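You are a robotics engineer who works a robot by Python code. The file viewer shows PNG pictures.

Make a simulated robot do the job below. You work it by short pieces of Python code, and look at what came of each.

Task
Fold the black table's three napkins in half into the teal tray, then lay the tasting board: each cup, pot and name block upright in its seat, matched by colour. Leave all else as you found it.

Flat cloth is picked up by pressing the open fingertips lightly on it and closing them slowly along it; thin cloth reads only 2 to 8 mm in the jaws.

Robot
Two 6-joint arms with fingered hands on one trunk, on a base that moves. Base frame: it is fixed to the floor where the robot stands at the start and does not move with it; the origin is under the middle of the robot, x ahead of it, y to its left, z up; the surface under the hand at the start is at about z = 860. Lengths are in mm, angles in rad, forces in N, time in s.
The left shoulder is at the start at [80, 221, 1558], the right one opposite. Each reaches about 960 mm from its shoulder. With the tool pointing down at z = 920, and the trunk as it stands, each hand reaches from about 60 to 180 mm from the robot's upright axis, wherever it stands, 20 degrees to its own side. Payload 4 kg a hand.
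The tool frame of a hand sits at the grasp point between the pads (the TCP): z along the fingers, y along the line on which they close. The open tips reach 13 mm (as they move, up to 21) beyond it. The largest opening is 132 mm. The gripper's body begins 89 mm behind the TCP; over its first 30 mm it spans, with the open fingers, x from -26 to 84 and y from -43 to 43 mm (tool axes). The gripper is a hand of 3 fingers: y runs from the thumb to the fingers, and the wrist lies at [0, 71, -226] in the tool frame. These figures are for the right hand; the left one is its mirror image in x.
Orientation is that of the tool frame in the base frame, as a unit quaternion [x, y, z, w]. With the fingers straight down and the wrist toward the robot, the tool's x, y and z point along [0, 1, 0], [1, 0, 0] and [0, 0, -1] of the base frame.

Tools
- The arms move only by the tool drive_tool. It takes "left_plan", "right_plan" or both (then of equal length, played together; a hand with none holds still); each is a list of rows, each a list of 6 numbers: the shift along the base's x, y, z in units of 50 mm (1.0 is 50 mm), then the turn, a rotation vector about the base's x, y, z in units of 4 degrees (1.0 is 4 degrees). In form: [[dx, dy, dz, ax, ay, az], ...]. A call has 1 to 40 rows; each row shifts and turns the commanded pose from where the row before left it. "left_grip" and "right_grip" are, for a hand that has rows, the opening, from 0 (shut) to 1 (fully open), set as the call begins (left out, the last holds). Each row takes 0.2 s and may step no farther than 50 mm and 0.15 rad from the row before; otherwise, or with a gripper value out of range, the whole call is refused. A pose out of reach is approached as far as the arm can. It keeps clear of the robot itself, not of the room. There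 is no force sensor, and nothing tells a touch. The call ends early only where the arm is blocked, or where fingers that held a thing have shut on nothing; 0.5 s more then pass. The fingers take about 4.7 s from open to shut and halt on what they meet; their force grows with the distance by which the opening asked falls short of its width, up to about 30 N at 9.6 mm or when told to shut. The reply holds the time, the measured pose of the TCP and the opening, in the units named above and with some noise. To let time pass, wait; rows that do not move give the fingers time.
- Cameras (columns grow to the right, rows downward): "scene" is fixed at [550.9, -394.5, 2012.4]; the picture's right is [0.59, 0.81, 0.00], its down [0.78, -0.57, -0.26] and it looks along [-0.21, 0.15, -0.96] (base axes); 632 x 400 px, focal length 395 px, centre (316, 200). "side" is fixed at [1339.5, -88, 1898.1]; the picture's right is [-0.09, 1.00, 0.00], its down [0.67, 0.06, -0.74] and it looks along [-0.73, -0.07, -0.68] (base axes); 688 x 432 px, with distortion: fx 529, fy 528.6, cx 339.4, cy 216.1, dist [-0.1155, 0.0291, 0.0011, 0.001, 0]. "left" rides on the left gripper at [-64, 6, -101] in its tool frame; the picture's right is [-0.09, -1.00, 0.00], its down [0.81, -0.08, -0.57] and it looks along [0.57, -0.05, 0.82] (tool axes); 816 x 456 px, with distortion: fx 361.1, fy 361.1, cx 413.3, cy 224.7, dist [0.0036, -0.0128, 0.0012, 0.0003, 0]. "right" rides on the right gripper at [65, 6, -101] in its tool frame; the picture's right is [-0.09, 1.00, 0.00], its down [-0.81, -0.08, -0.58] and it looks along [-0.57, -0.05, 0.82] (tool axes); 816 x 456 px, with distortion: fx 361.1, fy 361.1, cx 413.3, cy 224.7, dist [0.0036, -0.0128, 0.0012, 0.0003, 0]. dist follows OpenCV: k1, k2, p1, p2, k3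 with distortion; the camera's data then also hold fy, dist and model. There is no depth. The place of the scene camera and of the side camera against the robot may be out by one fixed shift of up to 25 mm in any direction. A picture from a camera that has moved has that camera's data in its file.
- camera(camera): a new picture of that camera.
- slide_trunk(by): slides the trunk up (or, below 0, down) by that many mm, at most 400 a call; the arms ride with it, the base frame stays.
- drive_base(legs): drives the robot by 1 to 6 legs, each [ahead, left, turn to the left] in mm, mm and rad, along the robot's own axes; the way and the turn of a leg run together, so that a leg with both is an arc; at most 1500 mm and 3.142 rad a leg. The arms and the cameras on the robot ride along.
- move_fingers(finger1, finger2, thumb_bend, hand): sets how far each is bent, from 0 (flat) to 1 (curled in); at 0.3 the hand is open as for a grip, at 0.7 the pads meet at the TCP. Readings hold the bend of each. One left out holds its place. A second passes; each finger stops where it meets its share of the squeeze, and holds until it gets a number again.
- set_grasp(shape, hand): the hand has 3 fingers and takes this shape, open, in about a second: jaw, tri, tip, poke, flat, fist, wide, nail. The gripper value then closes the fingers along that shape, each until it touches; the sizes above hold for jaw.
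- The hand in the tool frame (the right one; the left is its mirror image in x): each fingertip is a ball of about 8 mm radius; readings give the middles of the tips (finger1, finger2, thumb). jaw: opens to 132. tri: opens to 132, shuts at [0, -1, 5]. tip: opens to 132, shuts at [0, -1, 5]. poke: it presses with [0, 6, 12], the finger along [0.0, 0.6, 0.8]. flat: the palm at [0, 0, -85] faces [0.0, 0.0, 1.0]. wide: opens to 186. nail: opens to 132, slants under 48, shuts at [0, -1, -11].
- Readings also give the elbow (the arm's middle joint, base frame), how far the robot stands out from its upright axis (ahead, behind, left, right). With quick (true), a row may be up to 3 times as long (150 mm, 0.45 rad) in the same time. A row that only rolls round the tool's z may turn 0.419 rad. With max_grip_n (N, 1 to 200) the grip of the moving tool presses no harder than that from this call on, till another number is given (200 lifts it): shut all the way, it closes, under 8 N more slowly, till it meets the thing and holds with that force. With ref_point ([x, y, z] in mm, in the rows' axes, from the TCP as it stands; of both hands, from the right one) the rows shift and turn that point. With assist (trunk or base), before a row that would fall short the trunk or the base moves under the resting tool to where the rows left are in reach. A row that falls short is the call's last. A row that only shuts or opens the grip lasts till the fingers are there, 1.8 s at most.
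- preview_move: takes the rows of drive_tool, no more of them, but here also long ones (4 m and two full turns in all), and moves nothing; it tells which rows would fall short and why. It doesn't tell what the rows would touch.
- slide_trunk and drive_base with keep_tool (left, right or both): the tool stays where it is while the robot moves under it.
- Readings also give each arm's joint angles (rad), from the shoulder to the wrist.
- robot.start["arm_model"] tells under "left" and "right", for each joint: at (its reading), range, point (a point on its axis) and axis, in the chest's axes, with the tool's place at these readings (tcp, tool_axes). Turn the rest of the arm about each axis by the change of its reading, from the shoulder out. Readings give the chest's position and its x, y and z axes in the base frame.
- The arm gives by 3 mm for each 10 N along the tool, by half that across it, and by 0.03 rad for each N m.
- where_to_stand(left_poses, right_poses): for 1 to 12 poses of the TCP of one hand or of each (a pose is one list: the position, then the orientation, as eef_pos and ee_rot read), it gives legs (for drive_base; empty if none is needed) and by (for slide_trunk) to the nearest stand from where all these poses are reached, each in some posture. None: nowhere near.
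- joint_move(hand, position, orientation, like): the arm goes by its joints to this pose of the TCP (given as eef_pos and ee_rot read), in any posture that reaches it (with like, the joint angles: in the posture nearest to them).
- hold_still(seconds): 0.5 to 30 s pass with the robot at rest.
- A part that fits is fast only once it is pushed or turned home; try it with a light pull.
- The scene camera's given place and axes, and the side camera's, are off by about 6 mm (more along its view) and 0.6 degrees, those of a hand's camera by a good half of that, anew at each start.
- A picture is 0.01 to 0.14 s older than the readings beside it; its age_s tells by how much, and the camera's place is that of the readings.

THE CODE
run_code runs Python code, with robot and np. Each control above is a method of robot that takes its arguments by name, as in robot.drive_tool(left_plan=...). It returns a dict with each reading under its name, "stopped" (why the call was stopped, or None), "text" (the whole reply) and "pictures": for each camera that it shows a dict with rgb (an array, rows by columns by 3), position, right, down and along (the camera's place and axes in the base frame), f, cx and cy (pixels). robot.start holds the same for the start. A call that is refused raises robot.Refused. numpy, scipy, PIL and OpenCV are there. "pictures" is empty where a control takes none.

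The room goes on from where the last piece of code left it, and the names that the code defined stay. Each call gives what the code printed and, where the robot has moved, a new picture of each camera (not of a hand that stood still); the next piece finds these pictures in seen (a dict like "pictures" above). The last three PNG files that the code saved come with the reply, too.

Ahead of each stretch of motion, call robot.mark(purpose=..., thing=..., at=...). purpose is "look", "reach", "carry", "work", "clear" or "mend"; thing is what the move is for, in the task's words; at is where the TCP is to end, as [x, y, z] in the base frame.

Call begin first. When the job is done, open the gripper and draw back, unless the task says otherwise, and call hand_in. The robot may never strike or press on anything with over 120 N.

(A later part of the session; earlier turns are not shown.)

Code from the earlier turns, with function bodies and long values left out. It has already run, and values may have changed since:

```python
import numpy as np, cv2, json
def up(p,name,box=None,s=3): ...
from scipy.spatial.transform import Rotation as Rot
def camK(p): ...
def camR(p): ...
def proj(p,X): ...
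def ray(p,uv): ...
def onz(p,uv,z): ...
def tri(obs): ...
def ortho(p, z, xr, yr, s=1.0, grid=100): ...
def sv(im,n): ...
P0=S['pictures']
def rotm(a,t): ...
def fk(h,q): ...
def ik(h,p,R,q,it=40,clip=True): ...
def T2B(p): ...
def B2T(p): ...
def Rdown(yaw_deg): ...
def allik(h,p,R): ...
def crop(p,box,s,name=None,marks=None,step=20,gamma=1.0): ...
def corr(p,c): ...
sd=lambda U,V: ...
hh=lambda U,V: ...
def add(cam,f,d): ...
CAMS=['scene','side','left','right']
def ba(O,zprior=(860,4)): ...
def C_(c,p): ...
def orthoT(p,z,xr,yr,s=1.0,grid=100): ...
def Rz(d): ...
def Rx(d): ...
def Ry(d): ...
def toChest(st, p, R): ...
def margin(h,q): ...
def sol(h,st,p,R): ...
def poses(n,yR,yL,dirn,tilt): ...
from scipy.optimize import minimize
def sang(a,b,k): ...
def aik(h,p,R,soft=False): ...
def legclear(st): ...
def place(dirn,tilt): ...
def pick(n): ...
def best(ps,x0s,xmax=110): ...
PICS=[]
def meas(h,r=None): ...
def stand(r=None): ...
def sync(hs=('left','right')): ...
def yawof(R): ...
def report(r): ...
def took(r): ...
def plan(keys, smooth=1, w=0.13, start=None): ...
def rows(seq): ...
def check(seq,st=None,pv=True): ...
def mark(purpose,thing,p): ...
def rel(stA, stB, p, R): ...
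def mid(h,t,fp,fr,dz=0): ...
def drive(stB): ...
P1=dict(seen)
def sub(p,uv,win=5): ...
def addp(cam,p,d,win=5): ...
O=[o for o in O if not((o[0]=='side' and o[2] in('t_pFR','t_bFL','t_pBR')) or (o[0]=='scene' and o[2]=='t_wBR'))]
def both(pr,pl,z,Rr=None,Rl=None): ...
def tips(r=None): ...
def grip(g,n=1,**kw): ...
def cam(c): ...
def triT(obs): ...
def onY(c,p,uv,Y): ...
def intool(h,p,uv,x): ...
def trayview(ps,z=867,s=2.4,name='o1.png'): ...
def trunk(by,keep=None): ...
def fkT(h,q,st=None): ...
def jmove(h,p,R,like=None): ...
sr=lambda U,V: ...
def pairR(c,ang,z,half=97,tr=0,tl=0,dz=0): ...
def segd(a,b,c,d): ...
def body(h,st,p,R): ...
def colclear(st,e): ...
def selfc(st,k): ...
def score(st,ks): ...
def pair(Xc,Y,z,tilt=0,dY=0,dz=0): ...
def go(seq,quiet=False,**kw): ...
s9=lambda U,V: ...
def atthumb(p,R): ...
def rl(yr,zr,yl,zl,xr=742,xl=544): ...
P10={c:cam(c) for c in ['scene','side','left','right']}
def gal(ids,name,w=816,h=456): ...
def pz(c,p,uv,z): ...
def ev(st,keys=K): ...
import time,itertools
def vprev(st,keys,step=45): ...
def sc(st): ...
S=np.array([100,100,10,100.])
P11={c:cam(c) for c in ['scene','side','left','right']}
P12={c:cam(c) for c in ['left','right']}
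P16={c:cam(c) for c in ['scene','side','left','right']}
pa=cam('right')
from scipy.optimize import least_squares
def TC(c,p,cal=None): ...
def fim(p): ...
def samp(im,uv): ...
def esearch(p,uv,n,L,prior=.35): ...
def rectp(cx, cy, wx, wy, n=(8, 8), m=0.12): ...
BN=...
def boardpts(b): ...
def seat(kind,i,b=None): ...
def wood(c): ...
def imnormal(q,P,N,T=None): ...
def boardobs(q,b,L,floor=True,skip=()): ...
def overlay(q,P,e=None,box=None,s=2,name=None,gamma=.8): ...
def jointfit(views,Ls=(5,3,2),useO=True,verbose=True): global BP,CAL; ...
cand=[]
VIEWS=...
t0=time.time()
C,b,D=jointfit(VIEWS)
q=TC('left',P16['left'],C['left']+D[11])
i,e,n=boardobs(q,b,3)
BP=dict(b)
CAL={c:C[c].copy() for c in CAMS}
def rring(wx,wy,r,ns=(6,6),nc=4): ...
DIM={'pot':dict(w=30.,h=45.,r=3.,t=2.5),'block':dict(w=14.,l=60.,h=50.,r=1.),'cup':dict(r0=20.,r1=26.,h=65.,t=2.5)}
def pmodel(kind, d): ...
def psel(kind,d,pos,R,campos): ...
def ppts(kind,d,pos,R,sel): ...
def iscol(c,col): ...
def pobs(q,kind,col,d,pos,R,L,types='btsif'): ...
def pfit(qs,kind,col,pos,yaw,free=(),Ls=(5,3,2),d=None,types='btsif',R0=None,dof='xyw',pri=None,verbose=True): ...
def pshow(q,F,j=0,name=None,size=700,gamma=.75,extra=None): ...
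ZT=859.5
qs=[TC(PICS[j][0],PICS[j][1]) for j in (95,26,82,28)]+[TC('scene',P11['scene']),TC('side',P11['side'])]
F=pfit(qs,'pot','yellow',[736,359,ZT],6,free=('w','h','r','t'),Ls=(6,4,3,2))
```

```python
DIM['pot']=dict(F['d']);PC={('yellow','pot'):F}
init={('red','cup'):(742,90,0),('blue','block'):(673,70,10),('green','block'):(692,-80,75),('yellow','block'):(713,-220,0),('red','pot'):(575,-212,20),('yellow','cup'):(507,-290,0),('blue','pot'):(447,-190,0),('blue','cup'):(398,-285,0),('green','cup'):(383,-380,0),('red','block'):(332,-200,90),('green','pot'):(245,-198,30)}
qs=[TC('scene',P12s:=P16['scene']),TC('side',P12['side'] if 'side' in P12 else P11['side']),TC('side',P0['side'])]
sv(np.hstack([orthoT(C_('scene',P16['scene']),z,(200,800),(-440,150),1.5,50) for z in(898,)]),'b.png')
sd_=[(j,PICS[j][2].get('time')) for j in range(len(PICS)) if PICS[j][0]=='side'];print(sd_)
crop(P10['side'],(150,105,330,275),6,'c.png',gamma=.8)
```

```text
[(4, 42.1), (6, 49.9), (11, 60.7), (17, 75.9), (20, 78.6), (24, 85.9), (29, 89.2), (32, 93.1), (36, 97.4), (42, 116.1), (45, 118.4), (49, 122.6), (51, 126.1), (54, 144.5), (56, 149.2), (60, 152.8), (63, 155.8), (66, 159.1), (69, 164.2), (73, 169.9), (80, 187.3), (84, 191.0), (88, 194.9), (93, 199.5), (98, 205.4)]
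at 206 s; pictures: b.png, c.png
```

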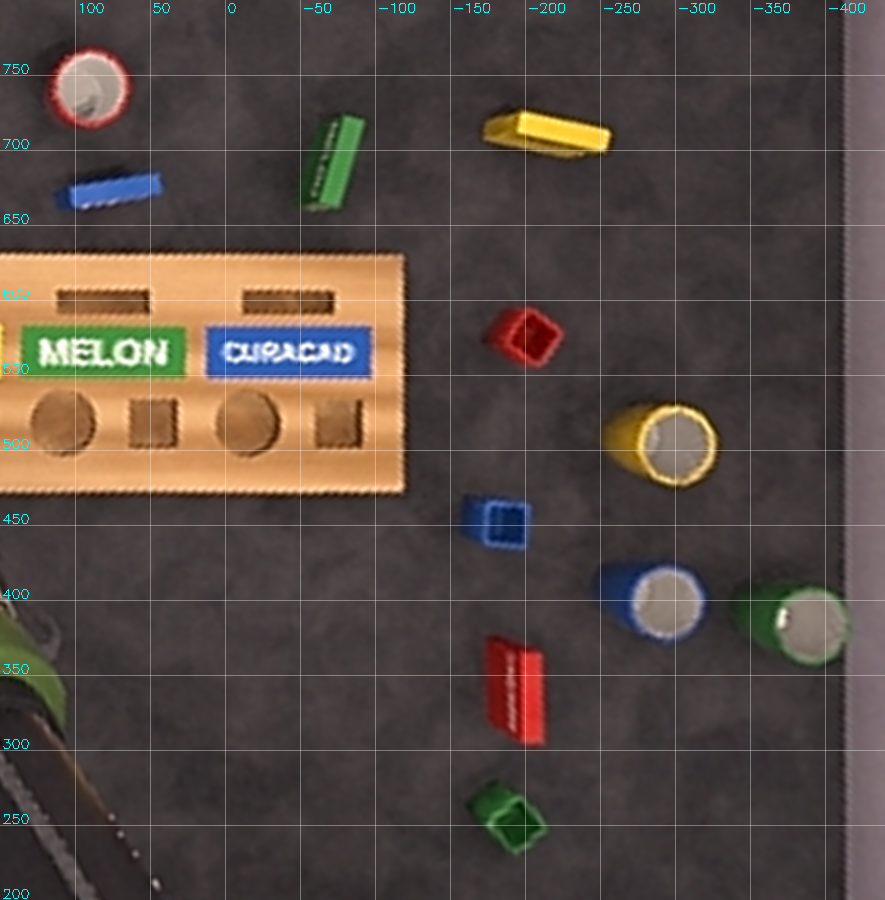

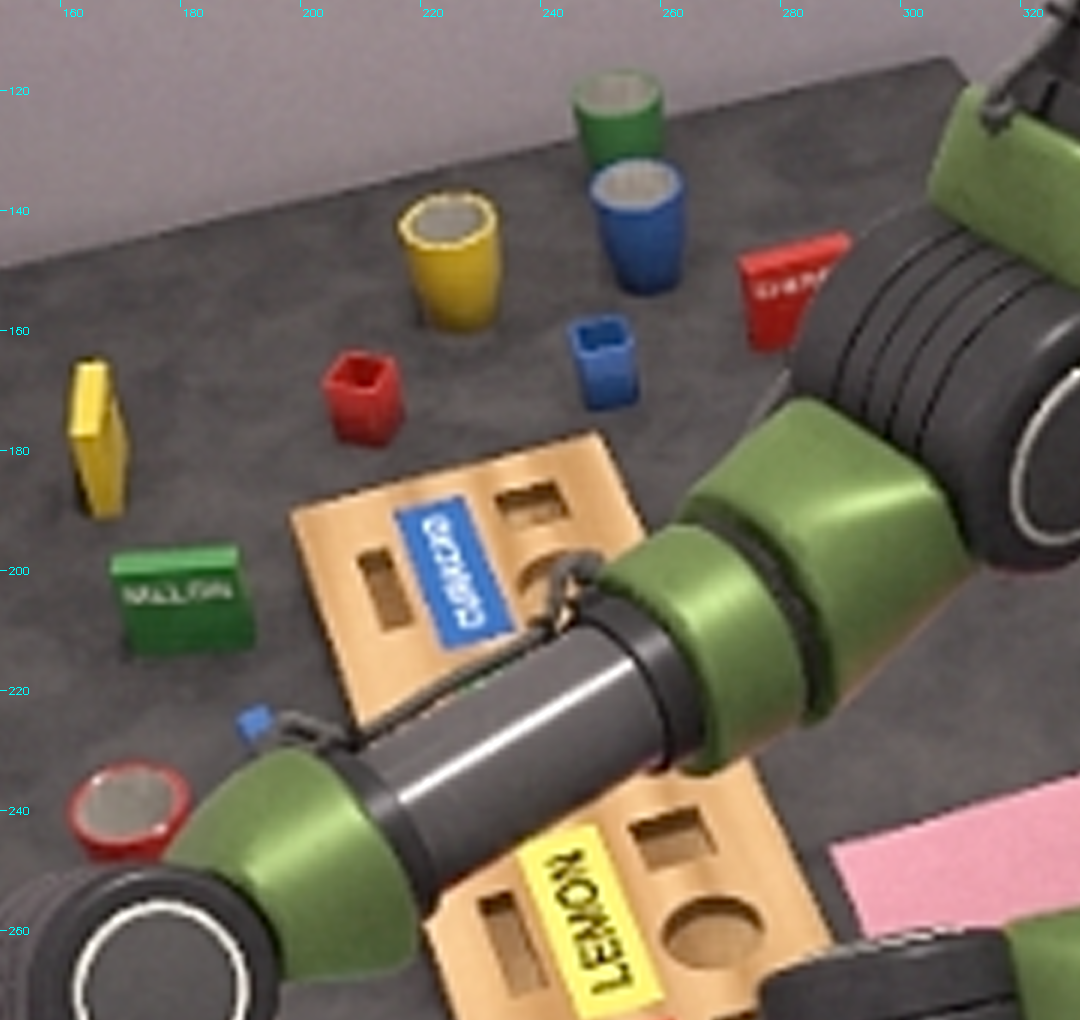

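```python
init={('red','cup'):(741,94,0),('blue','block'):(672,76,8),('green','block'):(691,-68,-105),('yellow','block'):(711,-207,-10),('red','pot'):(574,-192,30),('yellow','cup'):(504,-275,0),('blue','pot'):(451,-173,0),('blue','cup'):(401,-269,0),('green','cup'):(388,-362,0),('red','block'):(341,-184,-92),('green','pot'):(257,-181,35)}
DIM['cup'].update(r0=19,r1=26,h=58);DIM['block'].update(h=46,w=13.7,l=59.6)
qs=[TC('scene',P16['scene']),TC('side',PICS[11][1]),TC('side',P11['side']),TC('side',PICS[42][1])]
ims=[]
for (col,kind),(x,y,a) in init.items():
    F=pfit(qs,kind,col,[x,y,ZT],a,free={'cup':('r0','r1','h'),'block':('h','l','w'),'pot':()}[kind],Ls=(3,3,3,2,2));PC[(col,kind)]=F
    ims.append(np.vstack([pshow(qs[0],F,0,size=250),pshow(qs[2],F,2,size=250)]))
ims.append(ims[-1]*0);sv(np.vstack([np.hstack(ims[:6]),np.hstack(ims[6:])]),'a.png')
```

```text
red cup [738.4  97.2 859.5] yaw 0.0 up [0. 0.] {'r0': 17.58, 'r1': 25.14, 'h': 58.11} n [4, 39, 55, 55] cost/n 0.51 sd [0.13 0.48 0.3  0.69 4.96]
blue block [672.   76.7 859.5] yaw 8.4 up [0. 0.] {'h': 54.19, 'l': 58.2, 'w': 12.24} n [77, 29, 65, 65] cost/n 0.52 sd [0.12 0.32 0.26 0.58 0.62 0.25]
green block [692.2 -72.5 859.5] yaw -106.6 up [0. 0.] {'h': 53.22, 'l': 58.37, 'w': 14.33} n [77, 76, 74, 75] cost/n 0.47 sd [0.14 0.22 0.41 0.38 0.29 0.4 ]
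yellow block [ 711.2 -218.7  859.5] yaw -11.9 up [0. 0.] {'h': 53.26, 'l': 58.28, 'w': 13.92} n [78, 77, 77, 77] cost/n 0.28 sd [0.09 0.37 0.31 0.57 0.66 0.23]
red pot [ 575.2 -207.   859.5] yaw 53.5 up [0. 0.] {} n [72, 72, 72, 72] cost/n 0.41 sd [0.11 0.2  0.97]
yellow cup [ 505.9 -284.3  859.5] yaw 0.0 up [0. 0.] {'r0': 15.95, 'r1': 24.91, 'h': 53.35} n [45, 63, 61, 64] cost/n 0.84 sd [0.18 0.58 0.38 0.25 1.39]
blue pot [ 449.2 -188.5  859.5] yaw -11.0 up [0. 0.] {} n [70, 72, 69, 72] cost/n 0.82 sd [0.15 0.26 0.81]
blue cup [ 401.8 -282.6  859.5] yaw 0.0 up [0. 0.] {'r0': 18.58, 'r1': 27.33, 'h': 57.81} n [31, 24, 18, 27] cost/n 0.37 sd [0.23 0.72 0.42 0.86 4.95]
green cup [ 387.5 -375.4  859.5] yaw 0.0 up [0. 0.] {'r0': 18.93, 'r1': 25.95, 'h': 51.5} n [37, 27, 28, 29] cost/n 0.28 sd [0.23 0.85 0.66 0.25 0.81]
red block [ 338.2 -197.6  859.5] yaw -88.7 up [0. 0.] {'h': 54.12, 'l': 57.81, 'w': 13.01} n [78, 46, 38, 78] cost/n 0.35 sd [0.18 0.26 0.53 0.42 0.33 0.49]
green pot [ 251.  -192.8  859.5] yaw 45.0 up [0. 0.] {} n [67, 0, 0, 72] cost/n 0.74 sd [0.22 0.34 1.23]
at 206 s; pictures: a.png
```

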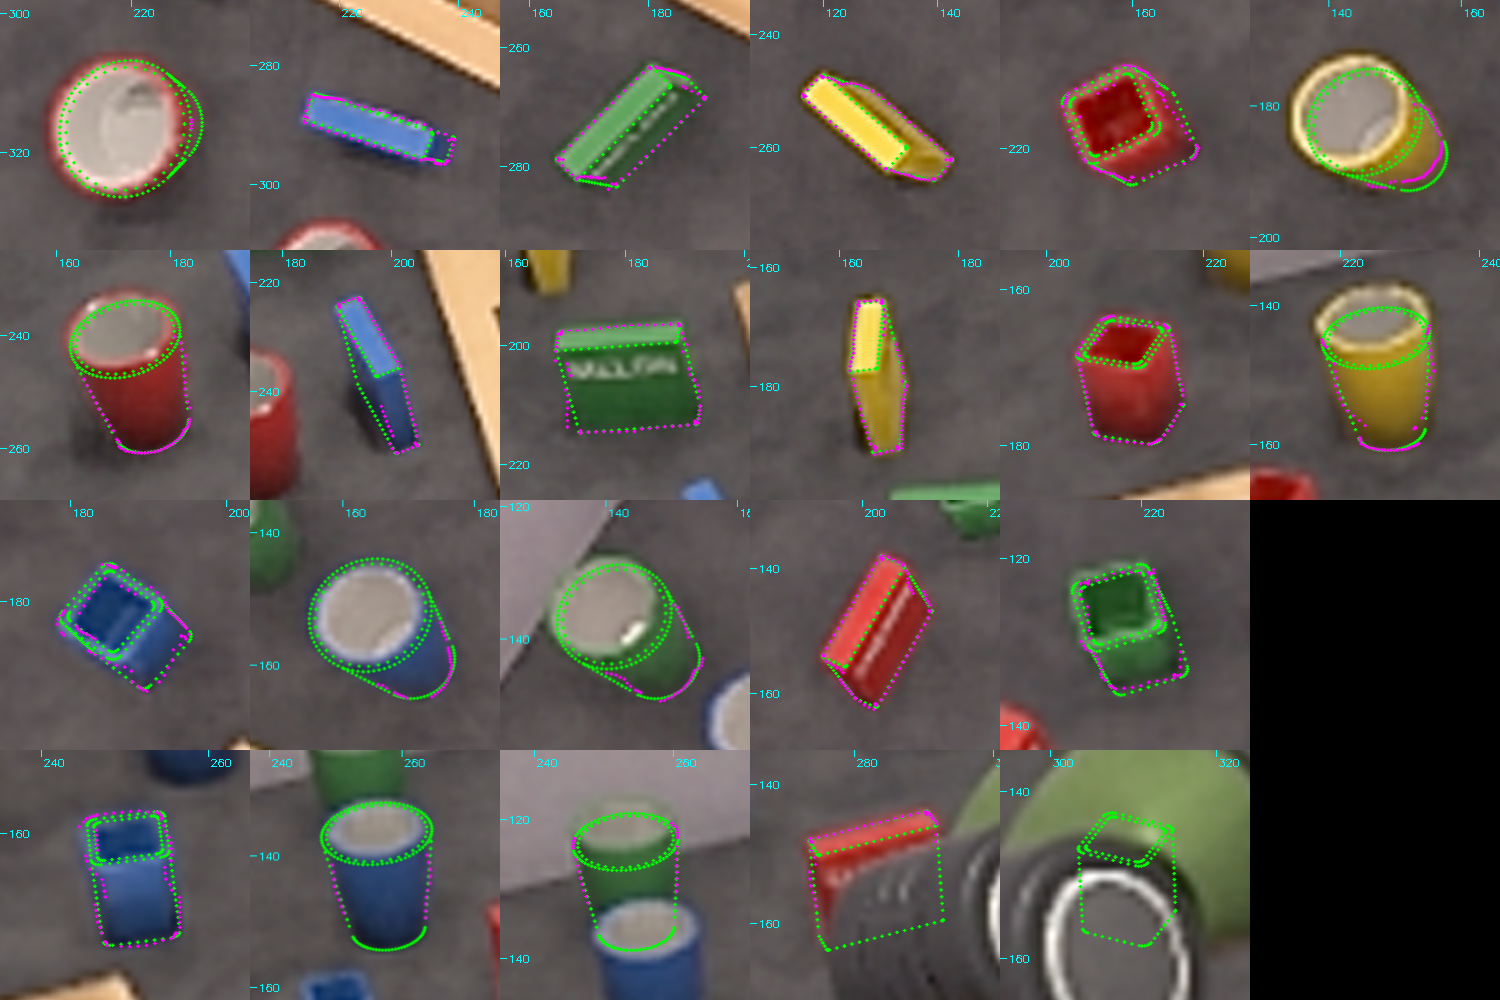

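```python
sv(np.hstack([orthoT(C_('scene',P16['scene']),859.5,(150,870),(-480,-330),1.6,50),orthoT(C_('side',PICS[42][1]),859.5,(150,870),(-480,-330),1.6,50)]),'b.png')
COL=['red','yellow','green','blue']
def seatof(col,kind): return seat({'cup':'c','pot':'p','block':'s'}[kind],COL.index(col))
for kind in('cup','pot','block'):print(kind,[seatof(c,kind)[:2].round(1).tolist() for c in COL])
JOBS={('red','block'):(338,-198,-88.7,0),('green','block'):(692,-72,-106.6,0),('yellow','block'):(711,-219,-12,0),('blue','block'):(672,77,8.4,0),('red','cup'):(739,93,-80,0),
('red','pot'):(575,-207,-36.5,0),('blue','pot'):(449,-188,-3,0),('green','pot'):(251,-193,-50,0),('yellow','cup'):(506,-286,0,0),('blue','cup'):(402,-283,0,0),('green','cup'):(387,-376,0,0)}
PS=[]
for (col,kind),(x,y,a,a2) in JOBS.items():
    g={'cup':908,'pot':890,'block':902}[kind];s_=seatof(col,kind)
    PS+=[(col+kind,[x,y,g],Rdown(a)),(col+kind+'^',[x,y,985],Rdown(a)),(col+kind+'>',[s_[0],s_[1],g+11],Rdown(a2)),(col+kind+'>^',[s_[0],s_[1],990],Rdown(a2))]
def evst(st,PS=PS):
    out=[]
    for n,p,R in PS:
        q,bd=body('right',st,p,R);pts=fkT('right',q,st)[2]
        out.append([margin('right',q),colclear(st,bd['fore'][0]),pts[:,1].min()+435,843-pts[:,0].max()])
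    return np.array(out)
res=[]
for X in(-40,0,40,80):
  for Y in(-50,0,50,100,150,200):
    for hd in(-30,-15,0,15,30):
      for ch in(1500,1554):
        st=np.array([X,Y,hd,ch],float)
        if legclear(st)<50:continue
        o=evst(st);res.append((o.min(0),st))
for o,st in sorted(res,key=lambda r:-min(r[0][0],(r[0][1]-100)/100))[:25]:print(st,np.round(o,2),round(legclear(st)))
```

```text
cup [[517.1, 355.8], [517.0, 230.8], [516.8, 105.8], [516.7, -19.2]]
pot [[517.0, 294.8], [516.9, 169.7], [516.7, 44.7], [516.6, -80.3]]
block [[599.1, 328.7], [599.0, 203.7], [598.8, 78.7], [598.7, -46.3]]
[  40.  100.   30. 1554.] [ -0.48 177.44  60.46  63.15] 235
[  80.  100.   30. 1554.] [ -0.48 170.89  60.52  63.11] 215
[  80.  150.   15. 1554.] [ -0.48 157.78  60.13  63.09] 273
[  80.   50.   30. 1554.] [ -0.48 148.25  60.45  63.15] 172
[  80.  150.   30. 1554.] [ -0.48 196.76  60.58  63.06] 253
[  80.  200.   30. 1554.] [ -0.48 199.38  60.62  63.05] 205
[  40.  150.   30. 1554.] [ -0.52 194.26  60.52  63.12] 265
[  80.  100.   15. 1554.] [ -0.54 127.65  60.05  63.12] 236
[  40.   50.   30. 1554.] [ -0.55 158.98  60.38  63.16] 192
[  80.  200.   15. 1554.] [ -0.55 176.59  60.19  63.06] 224
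[  80.    0.   30. 1554.] [ -0.58 133.49  60.36  63.18] 129
[   0.  100.   30. 1554.] [ -0.6  171.37  60.4   63.17] 255
[  40.  200.   30. 1554.] [ -0.6  204.74  60.58  63.07] 219
[  80.  150.    0. 1500.] [ -0.61 103.31  59.56  63.17] 273
[  80.  200.    0. 1500.] [ -0.61 143.59  59.63  63.15] 267
[  80.  -50.   30. 1500.] [-0.61 92.4  60.04 63.19] 85
[  80.    0.   30. 1500.] [ -0.62 133.01  60.16  63.18] 129
[  40.  200.   15. 1500.] [ -0.62 174.37  59.98  63.1 ] 223
[  40.  150.   15. 1500.] [ -0.62 145.86  59.91  63.13] 273
[   0.  100.   30. 1500.] [ -0.62 171.35  60.19  63.18] 255
[  40.  100.   15. 1500.] [ -0.62 114.54  59.83  63.15] 246
[  80.   50.   15. 1500.] [-0.62 89.94 59.8  63.14] 187
[  40.    0.   30. 1500.] [ -0.62 125.59  60.08  63.2 ] 149
[ -40.  100.   30. 1500.] [ -0.62 162.38  60.14  92.06] 275
[   0.   50.   30. 1500.] [ -0.62 146.74  60.11  63.18] 212
at 206 s; pictures: b.png
```

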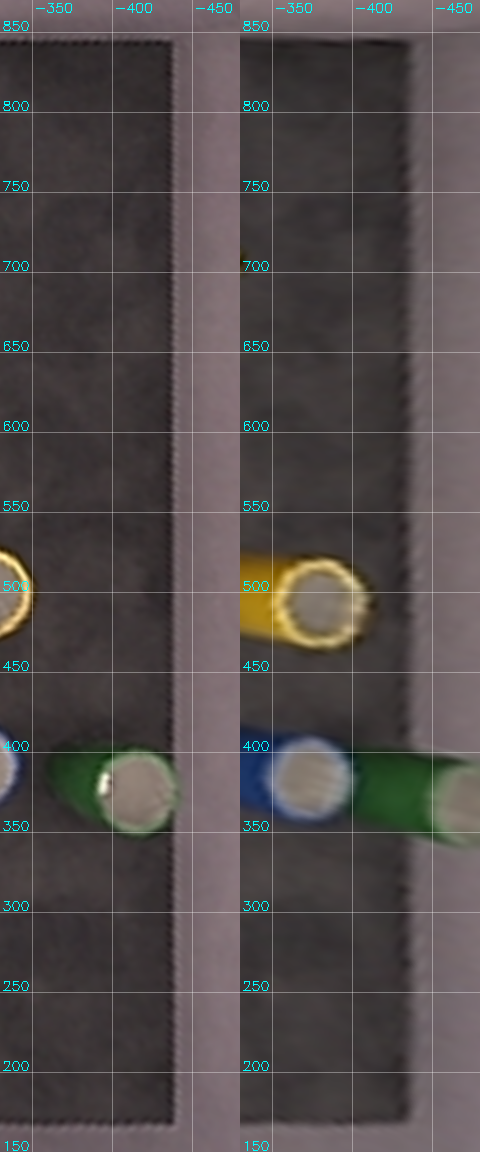

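```python
yaws=list(range(-180,180,20))
for st in ([20,100,0,1554],[-80,100,0,1554]):
  st=np.array(st,float);print(st);print('            ',' '.join('%5d'%y for y in yaws))
  for h in('right','left'):
    for p in [(599,329,913),(599,329,990),(599,-46,913),(599,-46,990),(517,356,990),(517,-19,990),(711,-219,902),(739,93,908),(387,-376,908),(387,-376,985),(251,-193,890),(251,-193,985)]:
        print(h[0],'%4d %4d %3d'%p,' '.join('%5.2f'%margin(h,sol(h,st,p,Rdown(y))) for y in yaws))
print(sol('right',st,(599,-46,990),Rdown(0)),sol('right',st,(599,-46,990),Rdown(180)),sol('right',st,(599,-46,990),Rdown(-90)))
```

```text
[  20.  100.    0. 1554.]
              -180  -160  -140  -120  -100   -80   -60   -40   -20     0    20    40    60    80   100   120   140   160
r  599  329 913 -0.54 -0.49 -0.46 -0.48 -0.53 -0.61 -0.71 -0.81 -0.91 -0.99 -1.04 -1.06 -1.05 -1.00 -0.93 -0.84 -0.73 -0.63
r  599  329 990  0.20  0.35 -0.08  0.34  0.24 -0.09 -0.52 -0.63 -0.73 -0.81 -0.86 -0.89 -0.87 -0.83 -0.75 -0.65 -0.54 -0.44
r  599  -46 913  0.09  0.17  0.65  0.83  0.62  0.43  0.27  0.15  0.08  0.05  0.06  0.09  0.16  0.29  0.46  0.65  0.86  0.58
r  599  -46 990  0.05  0.12  0.54  0.64  0.44  0.24  0.06 -0.09 -0.19 -0.25 -0.24 -0.18 -0.07  0.09  0.27  0.47  0.67  0.48
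r  517  356 990  0.48  0.55  0.08  0.14  0.59  0.47  0.28 -0.42 -0.53 -0.61 -0.68 -0.71 -0.71 -0.67 -0.61 -0.52 -0.06  0.30
r  517  -19 990  0.17  0.00  0.43  0.64  0.44  0.22  0.02 -0.15 -0.29 -0.37 -0.39 -0.33 -0.21 -0.04  0.15  0.36  0.57  0.58
r  711 -219 902  0.16  0.27  0.07 -0.47 -0.57 -0.67 -0.76 -0.82 -0.85 -0.85 -0.82 -0.76 -0.68 -0.58 -0.48  0.04  0.26  0.21
r  739   93 908 -0.50 -0.48 -0.50 -0.56 -0.65 -0.75 -0.85 -0.94 -1.02 -1.07 -1.08 -1.06 -1.01 -0.93 -0.84 -0.73 -0.63 -0.55
r  387 -376 908  0.87  0.65  0.43  0.22  0.05 -0.08 -0.17 -0.19 -0.16 -0.07  0.08  0.26  0.46  0.69  0.80  0.36 -0.09  0.44
r  387 -376 985  0.66  0.48  0.26  0.05 -0.14 -0.29 -0.39 -0.42 -0.38 -0.27 -0.11  0.08  0.29  0.51  0.65  0.28 -0.10  0.36
r  251 -193 890  0.45  0.50  0.56  0.36  0.17  0.03 -0.08 -0.14 -0.15 -0.11 -0.02  0.10  0.27  0.48  0.53  0.47  0.43  0.15
r  251 -193 985  0.25  0.27  0.30  0.15 -0.05 -0.21 -0.33 -0.41 -0.42 -0.37 -0.27 -0.12  0.06  0.28  0.29  0.26  0.25  0.09
l  599  329 913 -0.12  0.36  0.80  0.75  0.54  0.35  0.20  0.10  0.04  0.03  0.04  0.09  0.19  0.34  0.52  0.73  0.83  0.41
l  599  329 990 -0.12  0.28  0.68  0.56  0.36  0.17 -0.01 -0.14 -0.23 -0.27 -0.24 -0.15 -0.02  0.15  0.34  0.55  0.71  0.32
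l  599  -46 913  0.29  0.06 -0.48 -0.59 -0.68 -0.76 -0.81 -0.83 -0.82 -0.78 -0.71 -0.62 -0.52 -0.42  0.23  0.36 -0.03  0.36
l  599  -46 990  0.65  0.53  0.35  0.06 -0.49 -0.57 -0.63 -0.65 -0.64 -0.59 -0.52 -0.43  0.27  0.47  0.61  0.42 -0.05  0.26
l  517  356 990 -0.03  0.20  0.61  0.55  0.33  0.12 -0.07 -0.23 -0.35 -0.40 -0.38 -0.29 -0.15  0.03  0.23  0.45  0.65  0.41
l  517  -19 990  0.69  0.60  0.41  0.22  0.06 -0.05 -0.12 -0.15 -0.13 -0.06  0.05  0.21  0.39  0.59  0.72  0.33 -0.12  0.29
l  711 -219 902 -1.18 -1.27 -1.38 -1.48 -1.58 -1.66 -1.71 -1.72 -1.70 -1.65 -1.57 -1.47 -1.36 -1.26 -1.17 -1.12 -1.10 -1.12
l  739   93 908 -0.52 -0.58 -0.66 -0.76 -0.86 -0.96 -1.03 -1.08 -1.10 -1.08 -1.04 -0.96 -0.87 -0.76 -0.66 -0.58 -0.52 -0.50
l  387 -376 908 -1.02 -1.13 -1.23 -1.32 -1.39 -1.43 -1.43 -1.40 -1.34 -1.25 -1.15 -1.05 -0.95 -0.87 -0.83 -0.82 -0.86 -0.93
l  387 -376 985 -0.84 -0.95 -1.06 -1.16 -1.23 -1.27 -1.27 -1.24 -1.18 -1.09 -0.98 -0.87 -0.77 -0.69 -0.64 -0.64 -0.67 -0.75
l  251 -193 890  0.45  0.29  0.01 -0.47 -0.53 -0.55 -0.55 -0.51 -0.45  0.14  0.37  0.53  0.64  0.59  0.05  0.26  0.50  0.47
l  251 -193 985  0.45  0.28  0.12 -0.01 -0.09 -0.13 -0.12 -0.07  0.03  0.17  0.35  0.55  0.69  0.45  0.01  0.18  0.50  0.47
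[ -80.  100.    0. 1554.]
              -180  -160  -140  -120  -100   -80   -60   -40   -20     0    20    40    60    80   100   120   140   160
r  599  329 913 -0.85 -0.80 -0.78 -0.81 -0.87 -0.96 -1.07 -1.17 -1.27 -1.34 -1.39 -1.40 -1.38 -1.32 -1.24 -1.14 -1.03 -0.93
r  599  329 990 -0.67 -0.61 -0.60 -0.62 -0.69 -0.78 -0.89 -1.00 -1.10 -1.18 -1.23 -1.24 -1.22 -1.16 -1.07 -0.97 -0.86 -0.75
r  599  -46 913  0.07  0.24  0.44  0.29  0.00 -0.50 -0.60 -0.68 -0.74 -0.76 -0.76 -0.72 -0.66 -0.57 -0.47  0.12  0.34  0.46
r  599  -46 990  0.03  0.17  0.61  0.65  0.51  0.31  0.00 -0.49 -0.55 -0.57 -0.57 -0.53 -0.46  0.12  0.37  0.55  0.68  0.49
r  517  356 990 -0.49 -0.42 -0.05 -0.06 -0.46 -0.55 -0.65 -0.76 -0.87 -0.95 -1.01 -1.03 -1.02 -0.97 -0.89 -0.80 -0.69 -0.58
r  517  -19 990  0.11  0.06  0.49  0.69  0.50  0.30  0.12 -0.03 -0.13 -0.18 -0.18 -0.14 -0.04  0.10  0.28  0.47  0.67  0.53
r  711 -219 902 -0.68 -0.72 -0.79 -0.88 -0.98 -1.09 -1.18 -1.24 -1.28 -1.28 -1.25 -1.19 -1.11 -1.01 -0.90 -0.80 -0.73 -0.69
r  739   93 908 -0.90 -0.88 -0.91 -0.97 -1.06 -1.17 -1.28 -1.37 -1.45 -1.49 -1.50 -1.48 -1.42 -1.34 -1.24 -1.13 -1.03 -0.95
r  387 -376 908  0.69  0.79  0.57  0.37  0.20  0.06 -0.02 -0.06 -0.06 -0.00  0.10  0.25  0.44  0.65  0.86  0.54  0.04  0.22
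r  387 -376 985  0.58  0.60  0.40  0.19  0.00 -0.15 -0.26 -0.32 -0.31 -0.23 -0.10  0.07  0.26  0.47  0.67  0.44  0.01  0.17
r  251 -193 890  0.41  0.68  0.72  0.49  0.27  0.09 -0.05 -0.15 -0.19 -0.17 -0.10  0.03  0.20  0.40  0.64  0.70  0.61 -0.00
r  251 -193 985  0.30  0.39  0.43  0.28  0.06 -0.14 -0.30 -0.42 -0.47 -0.44 -0.35 -0.21 -0.02  0.19  0.43  0.40  0.37 -0.03
l  599  329 913 -0.12  0.41  0.43  0.27 -0.09 -0.51 -0.61 -0.68 -0.73 -0.75 -0.73 -0.69 -0.61 -0.52 -0.42  0.25  0.42  0.45
l  599  329 990 -0.12  0.31  0.73  0.64  0.48  0.28 -0.06 -0.49 -0.54 -0.56 -0.54 -0.49 -0.12  0.26  0.47  0.63  0.74  0.35
l  599  -46 913 -0.64 -0.71 -0.81 -0.91 -1.01 -1.10 -1.16 -1.19 -1.19 -1.15 -1.09 -1.00 -0.89 -0.79 -0.70 -0.63 -0.59 -0.59
l  599  -46 990 -0.44 -0.52 -0.62 -0.73 -0.84 -0.93 -0.99 -1.02 -1.02 -0.98 -0.91 -0.82 -0.71 -0.60 -0.50 -0.43  0.03  0.02
l  517  356 990 -0.05  0.22  0.63  0.61  0.41  0.22  0.05 -0.09 -0.18 -0.21 -0.20 -0.13 -0.01  0.15  0.34  0.54  0.73  0.39
l  517  -19 990  0.63  0.55  0.39  0.13 -0.47 -0.56 -0.62 -0.64 -0.64 -0.60 -0.53 -0.44  0.23  0.45  0.60  0.49  0.02  0.19
l  711 -219 902 -1.51 -1.59 -1.70 -1.81 -1.91 -1.99 -2.05 -2.07 -2.06 -2.01 -1.93 -1.84 -1.73 -1.62 -1.53 -1.46 -1.44 -1.45
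l  739   93 908 -0.92 -0.97 -1.05 -1.15 -1.26 -1.36 -1.44 -1.50 -1.52 -1.51 -1.46 -1.39 -1.29 -1.18 -1.08 -0.99 -0.93 -0.90
l  387 -376 908 -1.18 -1.28 -1.39 -1.49 -1.57 -1.61 -1.63 -1.61 -1.56 -1.48 -1.38 -1.27 -1.17 -1.08 -1.02 -1.01 -1.03 -1.09
l  387 -376 985 -1.00 -1.11 -1.22 -1.33 -1.41 -1.46 -1.48 -1.46 -1.40 -1.32 -1.21 -1.10 -0.99 -0.90 -0.85 -0.83 -0.85 -0.91
l  251 -193 890  0.29 -0.01 -0.50 -0.58 -0.65 -0.69 -0.70 -0.68 -0.63 -0.55 -0.46  0.15  0.37  0.50  0.34 -0.01  0.52  0.45
l  251 -193 985  0.62  0.43  0.27  0.16  0.00 -0.44 -0.45 -0.43  0.11  0.19  0.33  0.51  0.70  0.66  0.23 -0.04  0.41  0.66
[ 0.    0.   -0.15  0.   -1.    0.  ] [-0.14  0.42  1.23 -0.11 -0.96 -2.97] [-0.01  0.66  0.84  0.7  -1.51  1.53]
at 206 s; pictures: none, as the robot has not moved
```

```python
GZ={'cup':47,'pot':30.5,'block':42}   # TCP height over the piece's bottom
ZS=BP['z']-13.7
def Rl_(yaw,lean=0): return Rx(-lean)@Rdown(yaw)   # lean>0: wrist toward +Y
print(Rl_(180,20)@[0,0,-100])
def pm(h,st,p,R,zone):
    q=sol(h,st,p,R);m=margin(h,q)
    if q[2]<=0:return m
    if np.sign(q[5])!=zone and abs(q[5])>1.5:m=min(m,3.0-(2*np.pi-abs(q[5])))
    pts=fkT(h,q,st)[2]
    return min(m,(colclear(st,pts[2])-95)/100,(pts[2][1]+435-80)/100)
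OPT={('red','block'):([91.3],[180]),('green','block'):([73.4],[180]),('yellow','block'):([168.1],[180]),('blue','block'):([188.4],[180]),
('red','cup'):([100,120,140,160],[150,165,180]),('yellow','cup'):([120,140,160],[150,165,180]),('blue','cup'):([120,140,160],[150,165,180]),('green','cup'):([135,150,165],[150,165,180]),
('red','pot'):([143.5],[90,180]),('blue','pot'):([87,177],[90,180]),('green','pot'):([130],[90,180])}
def evB(st,show=False,zone=-1,OPT=OPT,h='right'):
    w=[]
    for (col,kind),(ya,yb) in OPT.items():
        p=PC[(col,kind)]['pos'];s_=seatof(col,kind);g=GZ[kind];ln=18 if (col,kind)==('green','cup') else 0
        a=max((min(pm(h,st,[p[0],p[1],ZT+g+dz],Rl_(y,ln),zone) for dz in(0,80)),y) for y in ya)
        b_=max((min(pm(h,st,[s_[0],s_[1],ZS+g+dz],Rl_(y,ln),zone) for dz in(0,70)),y) for y in yb)
        w+=[a[0],b_[0]]
        if show:print('   ',col,kind,np.round(a,2),np.round(b_,2))
    return min(w)
def scB(x):
    st=x*S;return -evB(st)+max(0,60-legclear(st))*.01+max(0,st[0]-100)*.01+max(0,st[3]-1585)*.01
t0=time.time()
for x0 in [(60,60,0,1480),(80,100,25,1450),(40,0,-20,1480),(80,150,-10,1500)]:
    x0=np.array(x0)/S
    r=minimize(scB,x0,method='Nelder-Mead',options=dict(maxfev=200,initial_simplex=x0+np.vstack([np.zeros(4),np.eye(4)*.5])))
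    print(np.round(r.x*S),round(-r.fun,3),round(legclear(r.x*S)),time.time()-t0);evB(r.x*S,True)
```

```text
[ 0.   34.2  93.97]
[  35.   52.    3. 1477.] -0.008 184 7.23327374458313
    red block [ 0.07 91.3 ] [ -0.01 180.  ]
    green block [-0.01 73.4 ] [  0.39 180.  ]
    yellow block [ -0.01 168.1 ] [  0.61 180.  ]
    blue block [  0.18 188.4 ] [  0.13 180.  ]
    red cup [  0.25 160.  ] [  0.35 180.  ]
    yellow cup [  0.48 120.  ] [  0.58 180.  ]
    blue cup [  0.25 120.  ] [  0.51 165.  ]
    green cup [  0.07 135.  ] [  0.44 180.  ]
    red pot [  0.45 143.5 ] [  0.64 180.  ]
    blue pot [ 0.02 87.  ] [  0.11 180.  ]
    green pot [  0.04 130.  ] [  0.41 180.  ]
[-116. -196.   81. 1476.] -0.025 84 14.732660055160522
    red block [ 0.09 91.3 ] [ -0. 180.]
    green block [ 0.03 73.4 ] [  0.35 180.  ]
    yellow block [ -0.03 168.1 ] [  0.58 180.  ]
    blue block [  0.15 188.4 ] [  0.1 180. ]
    red cup [  0.17 160.  ] [  0.38 180.  ]
    yellow cup [  0.26 120.  ] [  0.59 180.  ]
    blue cup [  0.19 120.  ] [  0.48 165.  ]
    green cup [  0.01 135.  ] [  0.41 180.  ]
    red pot [  0.43 143.5 ] [  0.65 180.  ]
    blue pot [ 0.04 87.  ] [  0.07 180.  ]
    green pot [  0.01 130.  ] [  0.37 180.  ]
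[ 100.   75.  -17. 1458.] -0.012 151 22.57262659072876
    red block [ 0.02 91.3 ] [ -0.01 180.  ]
    green block [-0.  73.4] [  0.35 180.  ]
    yellow block [ -0.01 168.1 ] [  0.57 180.  ]
    blue block [  0.15 188.4 ] [  0.11 180.  ]
    red cup [  0.19 160.  ] [  0.37 180.  ]
    yellow cup [  0.44 120.  ] [  0.56 180.  ]
    blue cup [  0.25 120.  ] [  0.47 165.  ]
    green cup [  0.16 135.  ] [  0.39 180.  ]
    red pot [  0.43 143.5 ] [  0.63 180.  ]
    blue pot [-0.01 87.  ] [  0.08 180.  ]
    green pot [  0. 130.] [  0.36 180.  ]
[  27.   45.    7. 1484.] -0.007 186 30.49886465072632
    red block [ 0.08 91.3 ] [ -0.01 180.  ]
    green block [-0.01 73.4 ] [  0.4 180. ]
    yellow block [ -0.01 168.1 ] [  0.62 180.  ]
    blue block [  0.19 188.4 ] [  0.14 180.  ]
    red cup [  0.27 160.  ] [  0.35 180.  ]
    yellow cup [  0.5 120. ] [  0.58 180.  ]
    blue cup [  0.21 120.  ] [  0.53 165.  ]
    green cup [ -0. 135.] [  0.45 180.  ]
    red pot [  0.46 143.5 ] [  0.64 180.  ]
    blue pot [ 0.03 87.  ] [  0.11 180.  ]
    green pot [  0.06 130.  ] [  0.42 180.  ]
at 206 s; pictures: none, as the robot has not moved
```

```python
def RL(yaw,lean=0): return Rdown(yaw)@Ry(-lean)   # lean>0: wrist toward tool +x (the right camera's side)
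print(RL(180,20)@[0,0,-100],Rdown(180)[:,0])
LEAN={k:([0,8,15] if k[1]=='block' else [0]) for k in OPT};LEAN[('green','cup')]=[-15];LEAN[('blue','pot')]=[0,8];LEAN[('green','pot')]=[0,-8]
def evB(st,show=False,zone=-1,keys=None,h='right'):
    w=[]
    for (col,kind) in (keys or OPT):
        ya,yb=OPT[(col,kind)];p=PC[(col,kind)]['pos'];s_=seatof(col,kind);g=GZ[kind];c=[]
        for ln in LEAN[(col,kind)]:
            a=max((min(pm(h,st,[p[0],p[1],ZT+g+dz],RL(y,ln),zone) for dz in(0,80)),y) for y in ya)
            b_=max((min(pm(h,st,[s_[0],s_[1],ZS+g+dz],RL(y,ln),zone) for dz in(0,70)),y) for y in yb)
            c.append((min(a[0],b_[0]),ln,a,b_))
        m,ln,a,b_=max(c);w.append(m)
        if show:print('   ',col,kind,'lean',ln,np.round(a,2),np.round(b_,2))
    return min(w)
t0=time.time()
for x0 in [(40,50,0,1490),(80,30,10,1520)]:
    x0=np.array(x0)/S
    r=minimize(scB,x0,method='Nelder-Mead',options=dict(maxfev=200,initial_simplex=x0+np.vstack([np.zeros(4),np.eye(4)*.5])))
    print(np.round(r.x*S),round(-r.fun,3),round(legclear(r.x*S)),time.time()-t0);evB(r.x*S,True)
```

```text
[ -0.   -34.2   93.97] [-0. -1. -0.]
[  51.   23.    3. 1489.] 0.053 153 12.0124671459198
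    red block lean 15 [ 0.14 91.3 ] [  0.28 180.  ]
    green block lean 15 [ 0.05 73.4 ] [  0.47 180.  ]
    yellow block lean 0 [  0.05 168.1 ] [  0.67 180.  ]
    blue block lean 0 [  0.25 188.4 ] [  0.21 180.  ]
    red cup lean 0 [  0.15 160.  ] [  0.05 180.  ]
    yellow cup lean 0 [  0.47 120.  ] [  0.59 180.  ]
    blue cup lean 0 [  0.24 120.  ] [  0.54 165.  ]
    green cup lean -15 [  0.15 135.  ] [  0.46 180.  ]
    red pot lean 0 [  0.54 143.5 ] [  0.49 180.  ]
    blue pot lean 8 [ 0.08 87.  ] [  0.17 180.  ]
    green pot lean -8 [  0.11 130.  ] [  0.48 180.  ]
[  30.   12.    9. 1491.] 0.053 156 23.822552919387817
    red block lean 15 [ 0.15 91.3 ] [  0.28 180.  ]
    green block lean 15 [ 0.05 73.4 ] [  0.47 180.  ]
    yellow block lean 0 [  0.05 168.1 ] [  0.67 180.  ]
    blue block lean 0 [  0.25 188.4 ] [  0.22 180.  ]
    red cup lean 0 [  0.16 160.  ] [  0.05 180.  ]
    yellow cup lean 0 [  0.48 120.  ] [  0.59 180.  ]
    blue cup lean 0 [  0.14 120.  ] [  0.54 165.  ]
    green cup lean -15 [  0.15 135.  ] [  0.46 180.  ]
    red pot lean 0 [  0.54 143.5 ] [  0.49 180.  ]
    blue pot lean 8 [ 0.08 87.  ] [  0.18 180.  ]
    green pot lean -8 [  0.07 130.  ] [  0.49 180.  ]
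at 206 s; pictures: none, as the robot has not moved
```

```python
def toolcam(c,p,L):
    q=TC(c,p);pp,R=meas(c,L);q['position']=R.T@(q['position']-pp)
    for k in('right','down','along'):q[k]=R.T@q[k]
    return q
def onx(q,uv,x):
    v=ray(q,uv)[0];return q['position']+v*(x-q['position'][0])/v[0]
for j,pts in((95,[(561,145),(665,205),(300,213),(185,280)]),(75,[(581,146),(686,205),(283,213),(168,288)]),(86,[(496,148),(596,197),(358,206),(244,264)])):
    c,p,L=PICS[j];q=toolcam(c,p,L);print(L['right_width'],L['right_fingertips'])
    print('  finger',[onx(q,u,21).round(1) for u in pts[:2]],'thumb',[onx(q,u,10).round(1) for u in pts[2:]])
crop(PICS[95][1],(100,100,816,456),2,'a.png',gamma=.6)
crop(pa,(340,290,500,456),6,'b.png',gamma=.6)
q=TC('right',pa)
for uv,X in(((395,327),540+21),((373,360),540+21),((437,340),550),((470,363),550)):
    print(onx(q,uv,X)-[540,532.7,884.3])
```

```text
35.1 [[11.7, 26.5, 5.5], [-11.5, 25.3, 5.0], [0.1, -26.4, 3.8]]
  finger [array([21. , 41.6, -8.7]), array([ 21. ,  51.2, -41.3])] thumb [array([ 10. , -32.8, -15.6]), array([ 10. , -53.3, -41.1])]
47.4 [[12.4, 31.8, 4.9], [-12.3, 31.3, 5.2], [0.3, -32.9, 4.0]]
  finger [array([ 21. ,  46.2, -10.7]), array([ 21. ,  54.8, -42. ])] thumb [array([ 10. , -37.9, -15.1]), array([ 10. , -56. , -43.6])]
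4.5 [[11.7, 6.2, 4.7], [-12.3, 8.3, 1.6], [0.2, -3.3, 1.0]]
  finger [array([21. , 24.3, -7.2]), array([ 21. ,  39.8, -36.6])] thumb [array([ 10. , -15.9, -14.4]), array([ 10. , -40.7, -36.9])]
[21.   19.29  8.44]
[21.   34.76 38.17]
[ 10.   -14.18  15.14]
[ 10.   -38.08  37.77]
at 206 s; pictures: a.png, b.png
```

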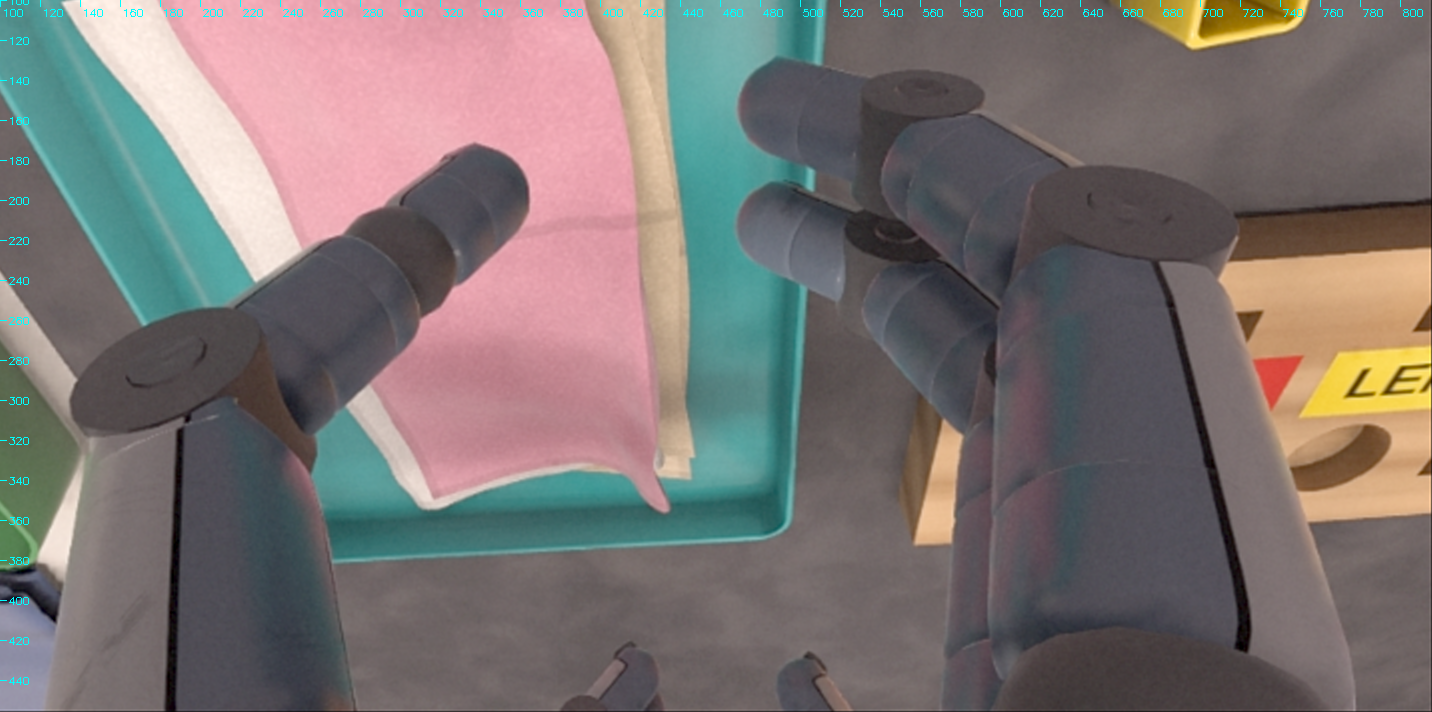

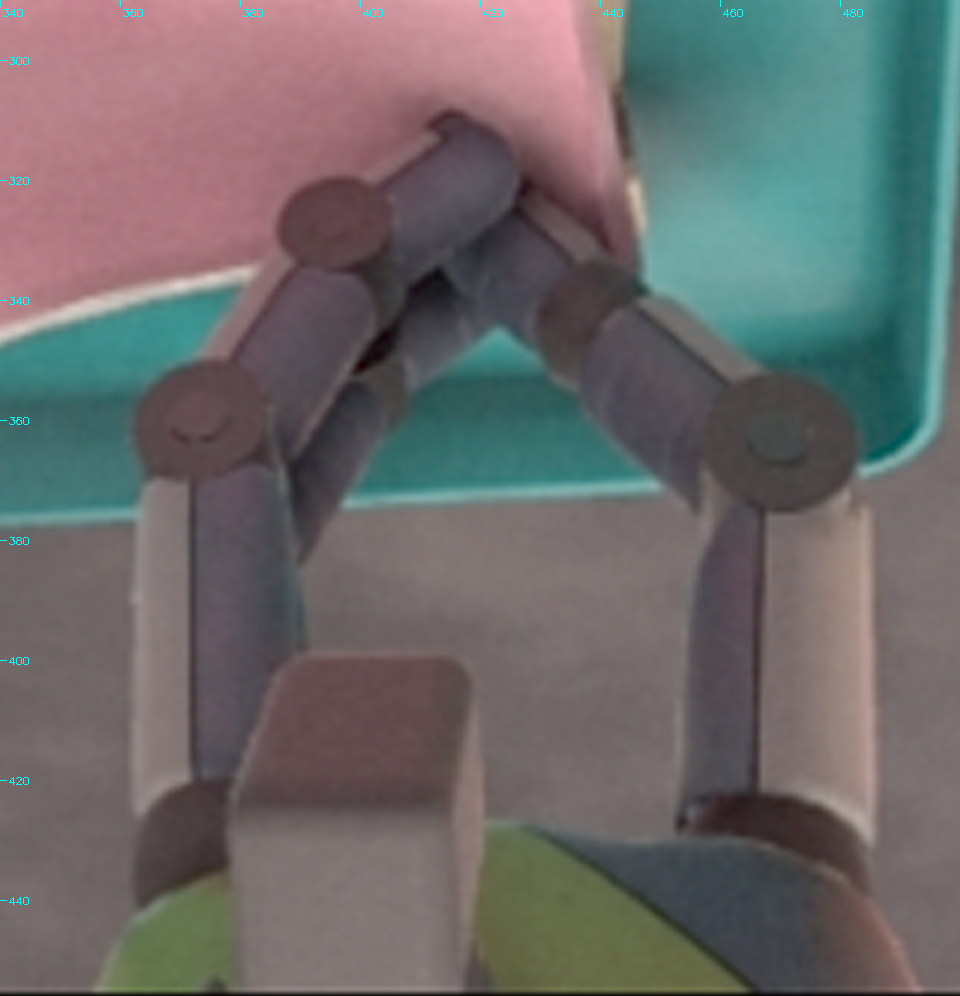

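```python
def options(h,st,zone,key,leans=(0,),top=2,hi=(80,70)):
    col,kind=key;F=PC[key];p=F['pos'];s_=seatof(col,kind);g=GZ[kind]
    ya={'cup':np.arange(-180,180,15),'pot':F['yaw']+np.arange(4)*90,'block':F['yaw']+np.arange(2)*180}[kind]
    yb={'cup':[-150,-135,-165,180,165,150,135],'pot':[-90,180,90,0],'block':[180,0]}[kind];c=[]
    for ln in leans:
        a=max((min(pm(h,st,[p[0],p[1],ZT+g+dz],RL(y,ln),zone) for dz in(0,hi[0])),y) for y in ya)
        b_=max((min(pm(h,st,[s_[0],s_[1],ZS+g+dz],RL(y,ln),zone) for dz in(0,hi[1])),y) for y in yb)
        c.append((min(a[0],b_[0]),ln,a,b_))
    return max(c)
PC[('blue','pot')]['yaw']=-3;PC[('green','pot')]['yaw']=40
for h,zone in(('right',1),('right',-1),('left',1)):
    print(h,zone)
    for key in PC:
        m,ln,a,b_=options(h,stand(),zone,key,leans=(0,10,-10));print('   ',key,round(m,2),'lean',ln,np.round(a,2),np.round(b_,2))
```

```text
right 1
    ('yellow', 'pot') 0.14 lean 10 [  0.38 277.69] [ 0.14 90.  ]
    ('red', 'cup') 0.27 lean 10 [   0.6 -150. ] [  0.27 135.  ]
    ('blue', 'block') 0.33 lean 10 [  0.33 188.41] [  0.39 180.  ]
    ('green', 'block') 0.11 lean 0 [   0.11 -106.6 ] [  0.15 180.  ]
    ('yellow', 'block') -0.3 lean 10 [  0.31 168.13] [ -0.3 180. ]
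    ('red', 'pot') 0.2 lean 0 [  0.2  143.53] [  0.23 -90.  ]
    ('yellow', 'cup') -0.14 lean -10 [  0.09 135.  ] [  -0.14 -135.  ]
    ('blue', 'pot') -0.01 lean 10 [-0.01 -3.  ] [  0.12 180.  ]
    ('blue', 'cup') 0.02 lean 10 [0.02 0.  ] [  0.27 165.  ]
    ('green', 'cup') -0.08 lean 10 [ -0.08 -15.  ] [   0.37 -135.  ]
    ('red', 'block') -0.34 lean 0 [-0.33 91.28] [-0.34  0.  ]
    ('green', 'pot') -0.33 lean 10 [ -0.33 310.  ] [  0.43 180.  ]
right -1
    ('yellow', 'pot') 0.14 lean 10 [  0.23 187.69] [ 0.14 90.  ]
    ('red', 'cup') 0.53 lean -10 [  0.61 135.  ] [   0.53 -165.  ]
    ('blue', 'block') -0.36 lean 10 [-0.36  8.41] [-0.31  0.  ]
    ('green', 'block') -0.28 lean -10 [ 0.24 73.4 ] [ -0.28 180.  ]
    ('yellow', 'block') -0.49 lean 10 [ -0.49 -11.87] [ -0. 180.]
    ('red', 'pot') 0.39 lean 0 [ 0.39 53.53] [  0.44 180.  ]
    ('yellow', 'cup') 0.22 lean -10 [ 0.22 60.  ] [  0.41 165.  ]
    ('blue', 'pot') 0.24 lean -10 [ 0.24 87.  ] [ 0.52 90.  ]
    ('blue', 'cup') 0.02 lean -10 [ 0.02 60.  ] [   0.26 -135.  ]
    ('green', 'cup') -0.15 lean -10 [-0.08 45.  ] [ -0.15 135.  ]
    ('red', 'block') -0.12 lean -10 [-0.12 91.28] [  0.58 180.  ]
    ('green', 'pot') -0.3 lean -10 [-0.3 40. ] [ 0.26 90.  ]
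left 1
    ('yellow', 'pot') -0.78 lean -10 [ -0.78 187.69] [-0.5 90. ]
    ('red', 'cup') -1.09 lean -10 [  -1.09 -180.  ] [  0.56 135.  ]
    ('blue', 'block') -0.94 lean -10 [ -0.91 188.41] [ -0.94 180.  ]
    ('green', 'block') -1.43 lean 10 [-1.43 73.4 ] [ -0.8 180. ]
    ('yellow', 'block') -1.84 lean -10 [ -1.84 168.13] [ -0.79 180.  ]
    ('red', 'pot') -1.43 lean -10 [ -1.43 143.53] [  0.25 -90.  ]
    ('yellow', 'cup') -1.47 lean -10 [ -1.47 150.  ] [  0.35 135.  ]
    ('blue', 'pot') -1.02 lean 10 [-1.02 87.  ] [-0.82 90.  ]
    ('blue', 'cup') -1.22 lean 10 [-1.22 90.  ] [ -0.62 135.  ]
    ('green', 'cup') -1.57 lean 10 [-1.57 90.  ] [ -0.02 135.  ]
    ('red', 'block') -0.79 lean 10 [-0.79 91.28] [ -0.7 180. ]
    ('green', 'pot') -0.71 lean 0 [ -0.71 130.  ] [-0.6 90. ]
at 206 s; pictures: none, as the robot has not moved
```

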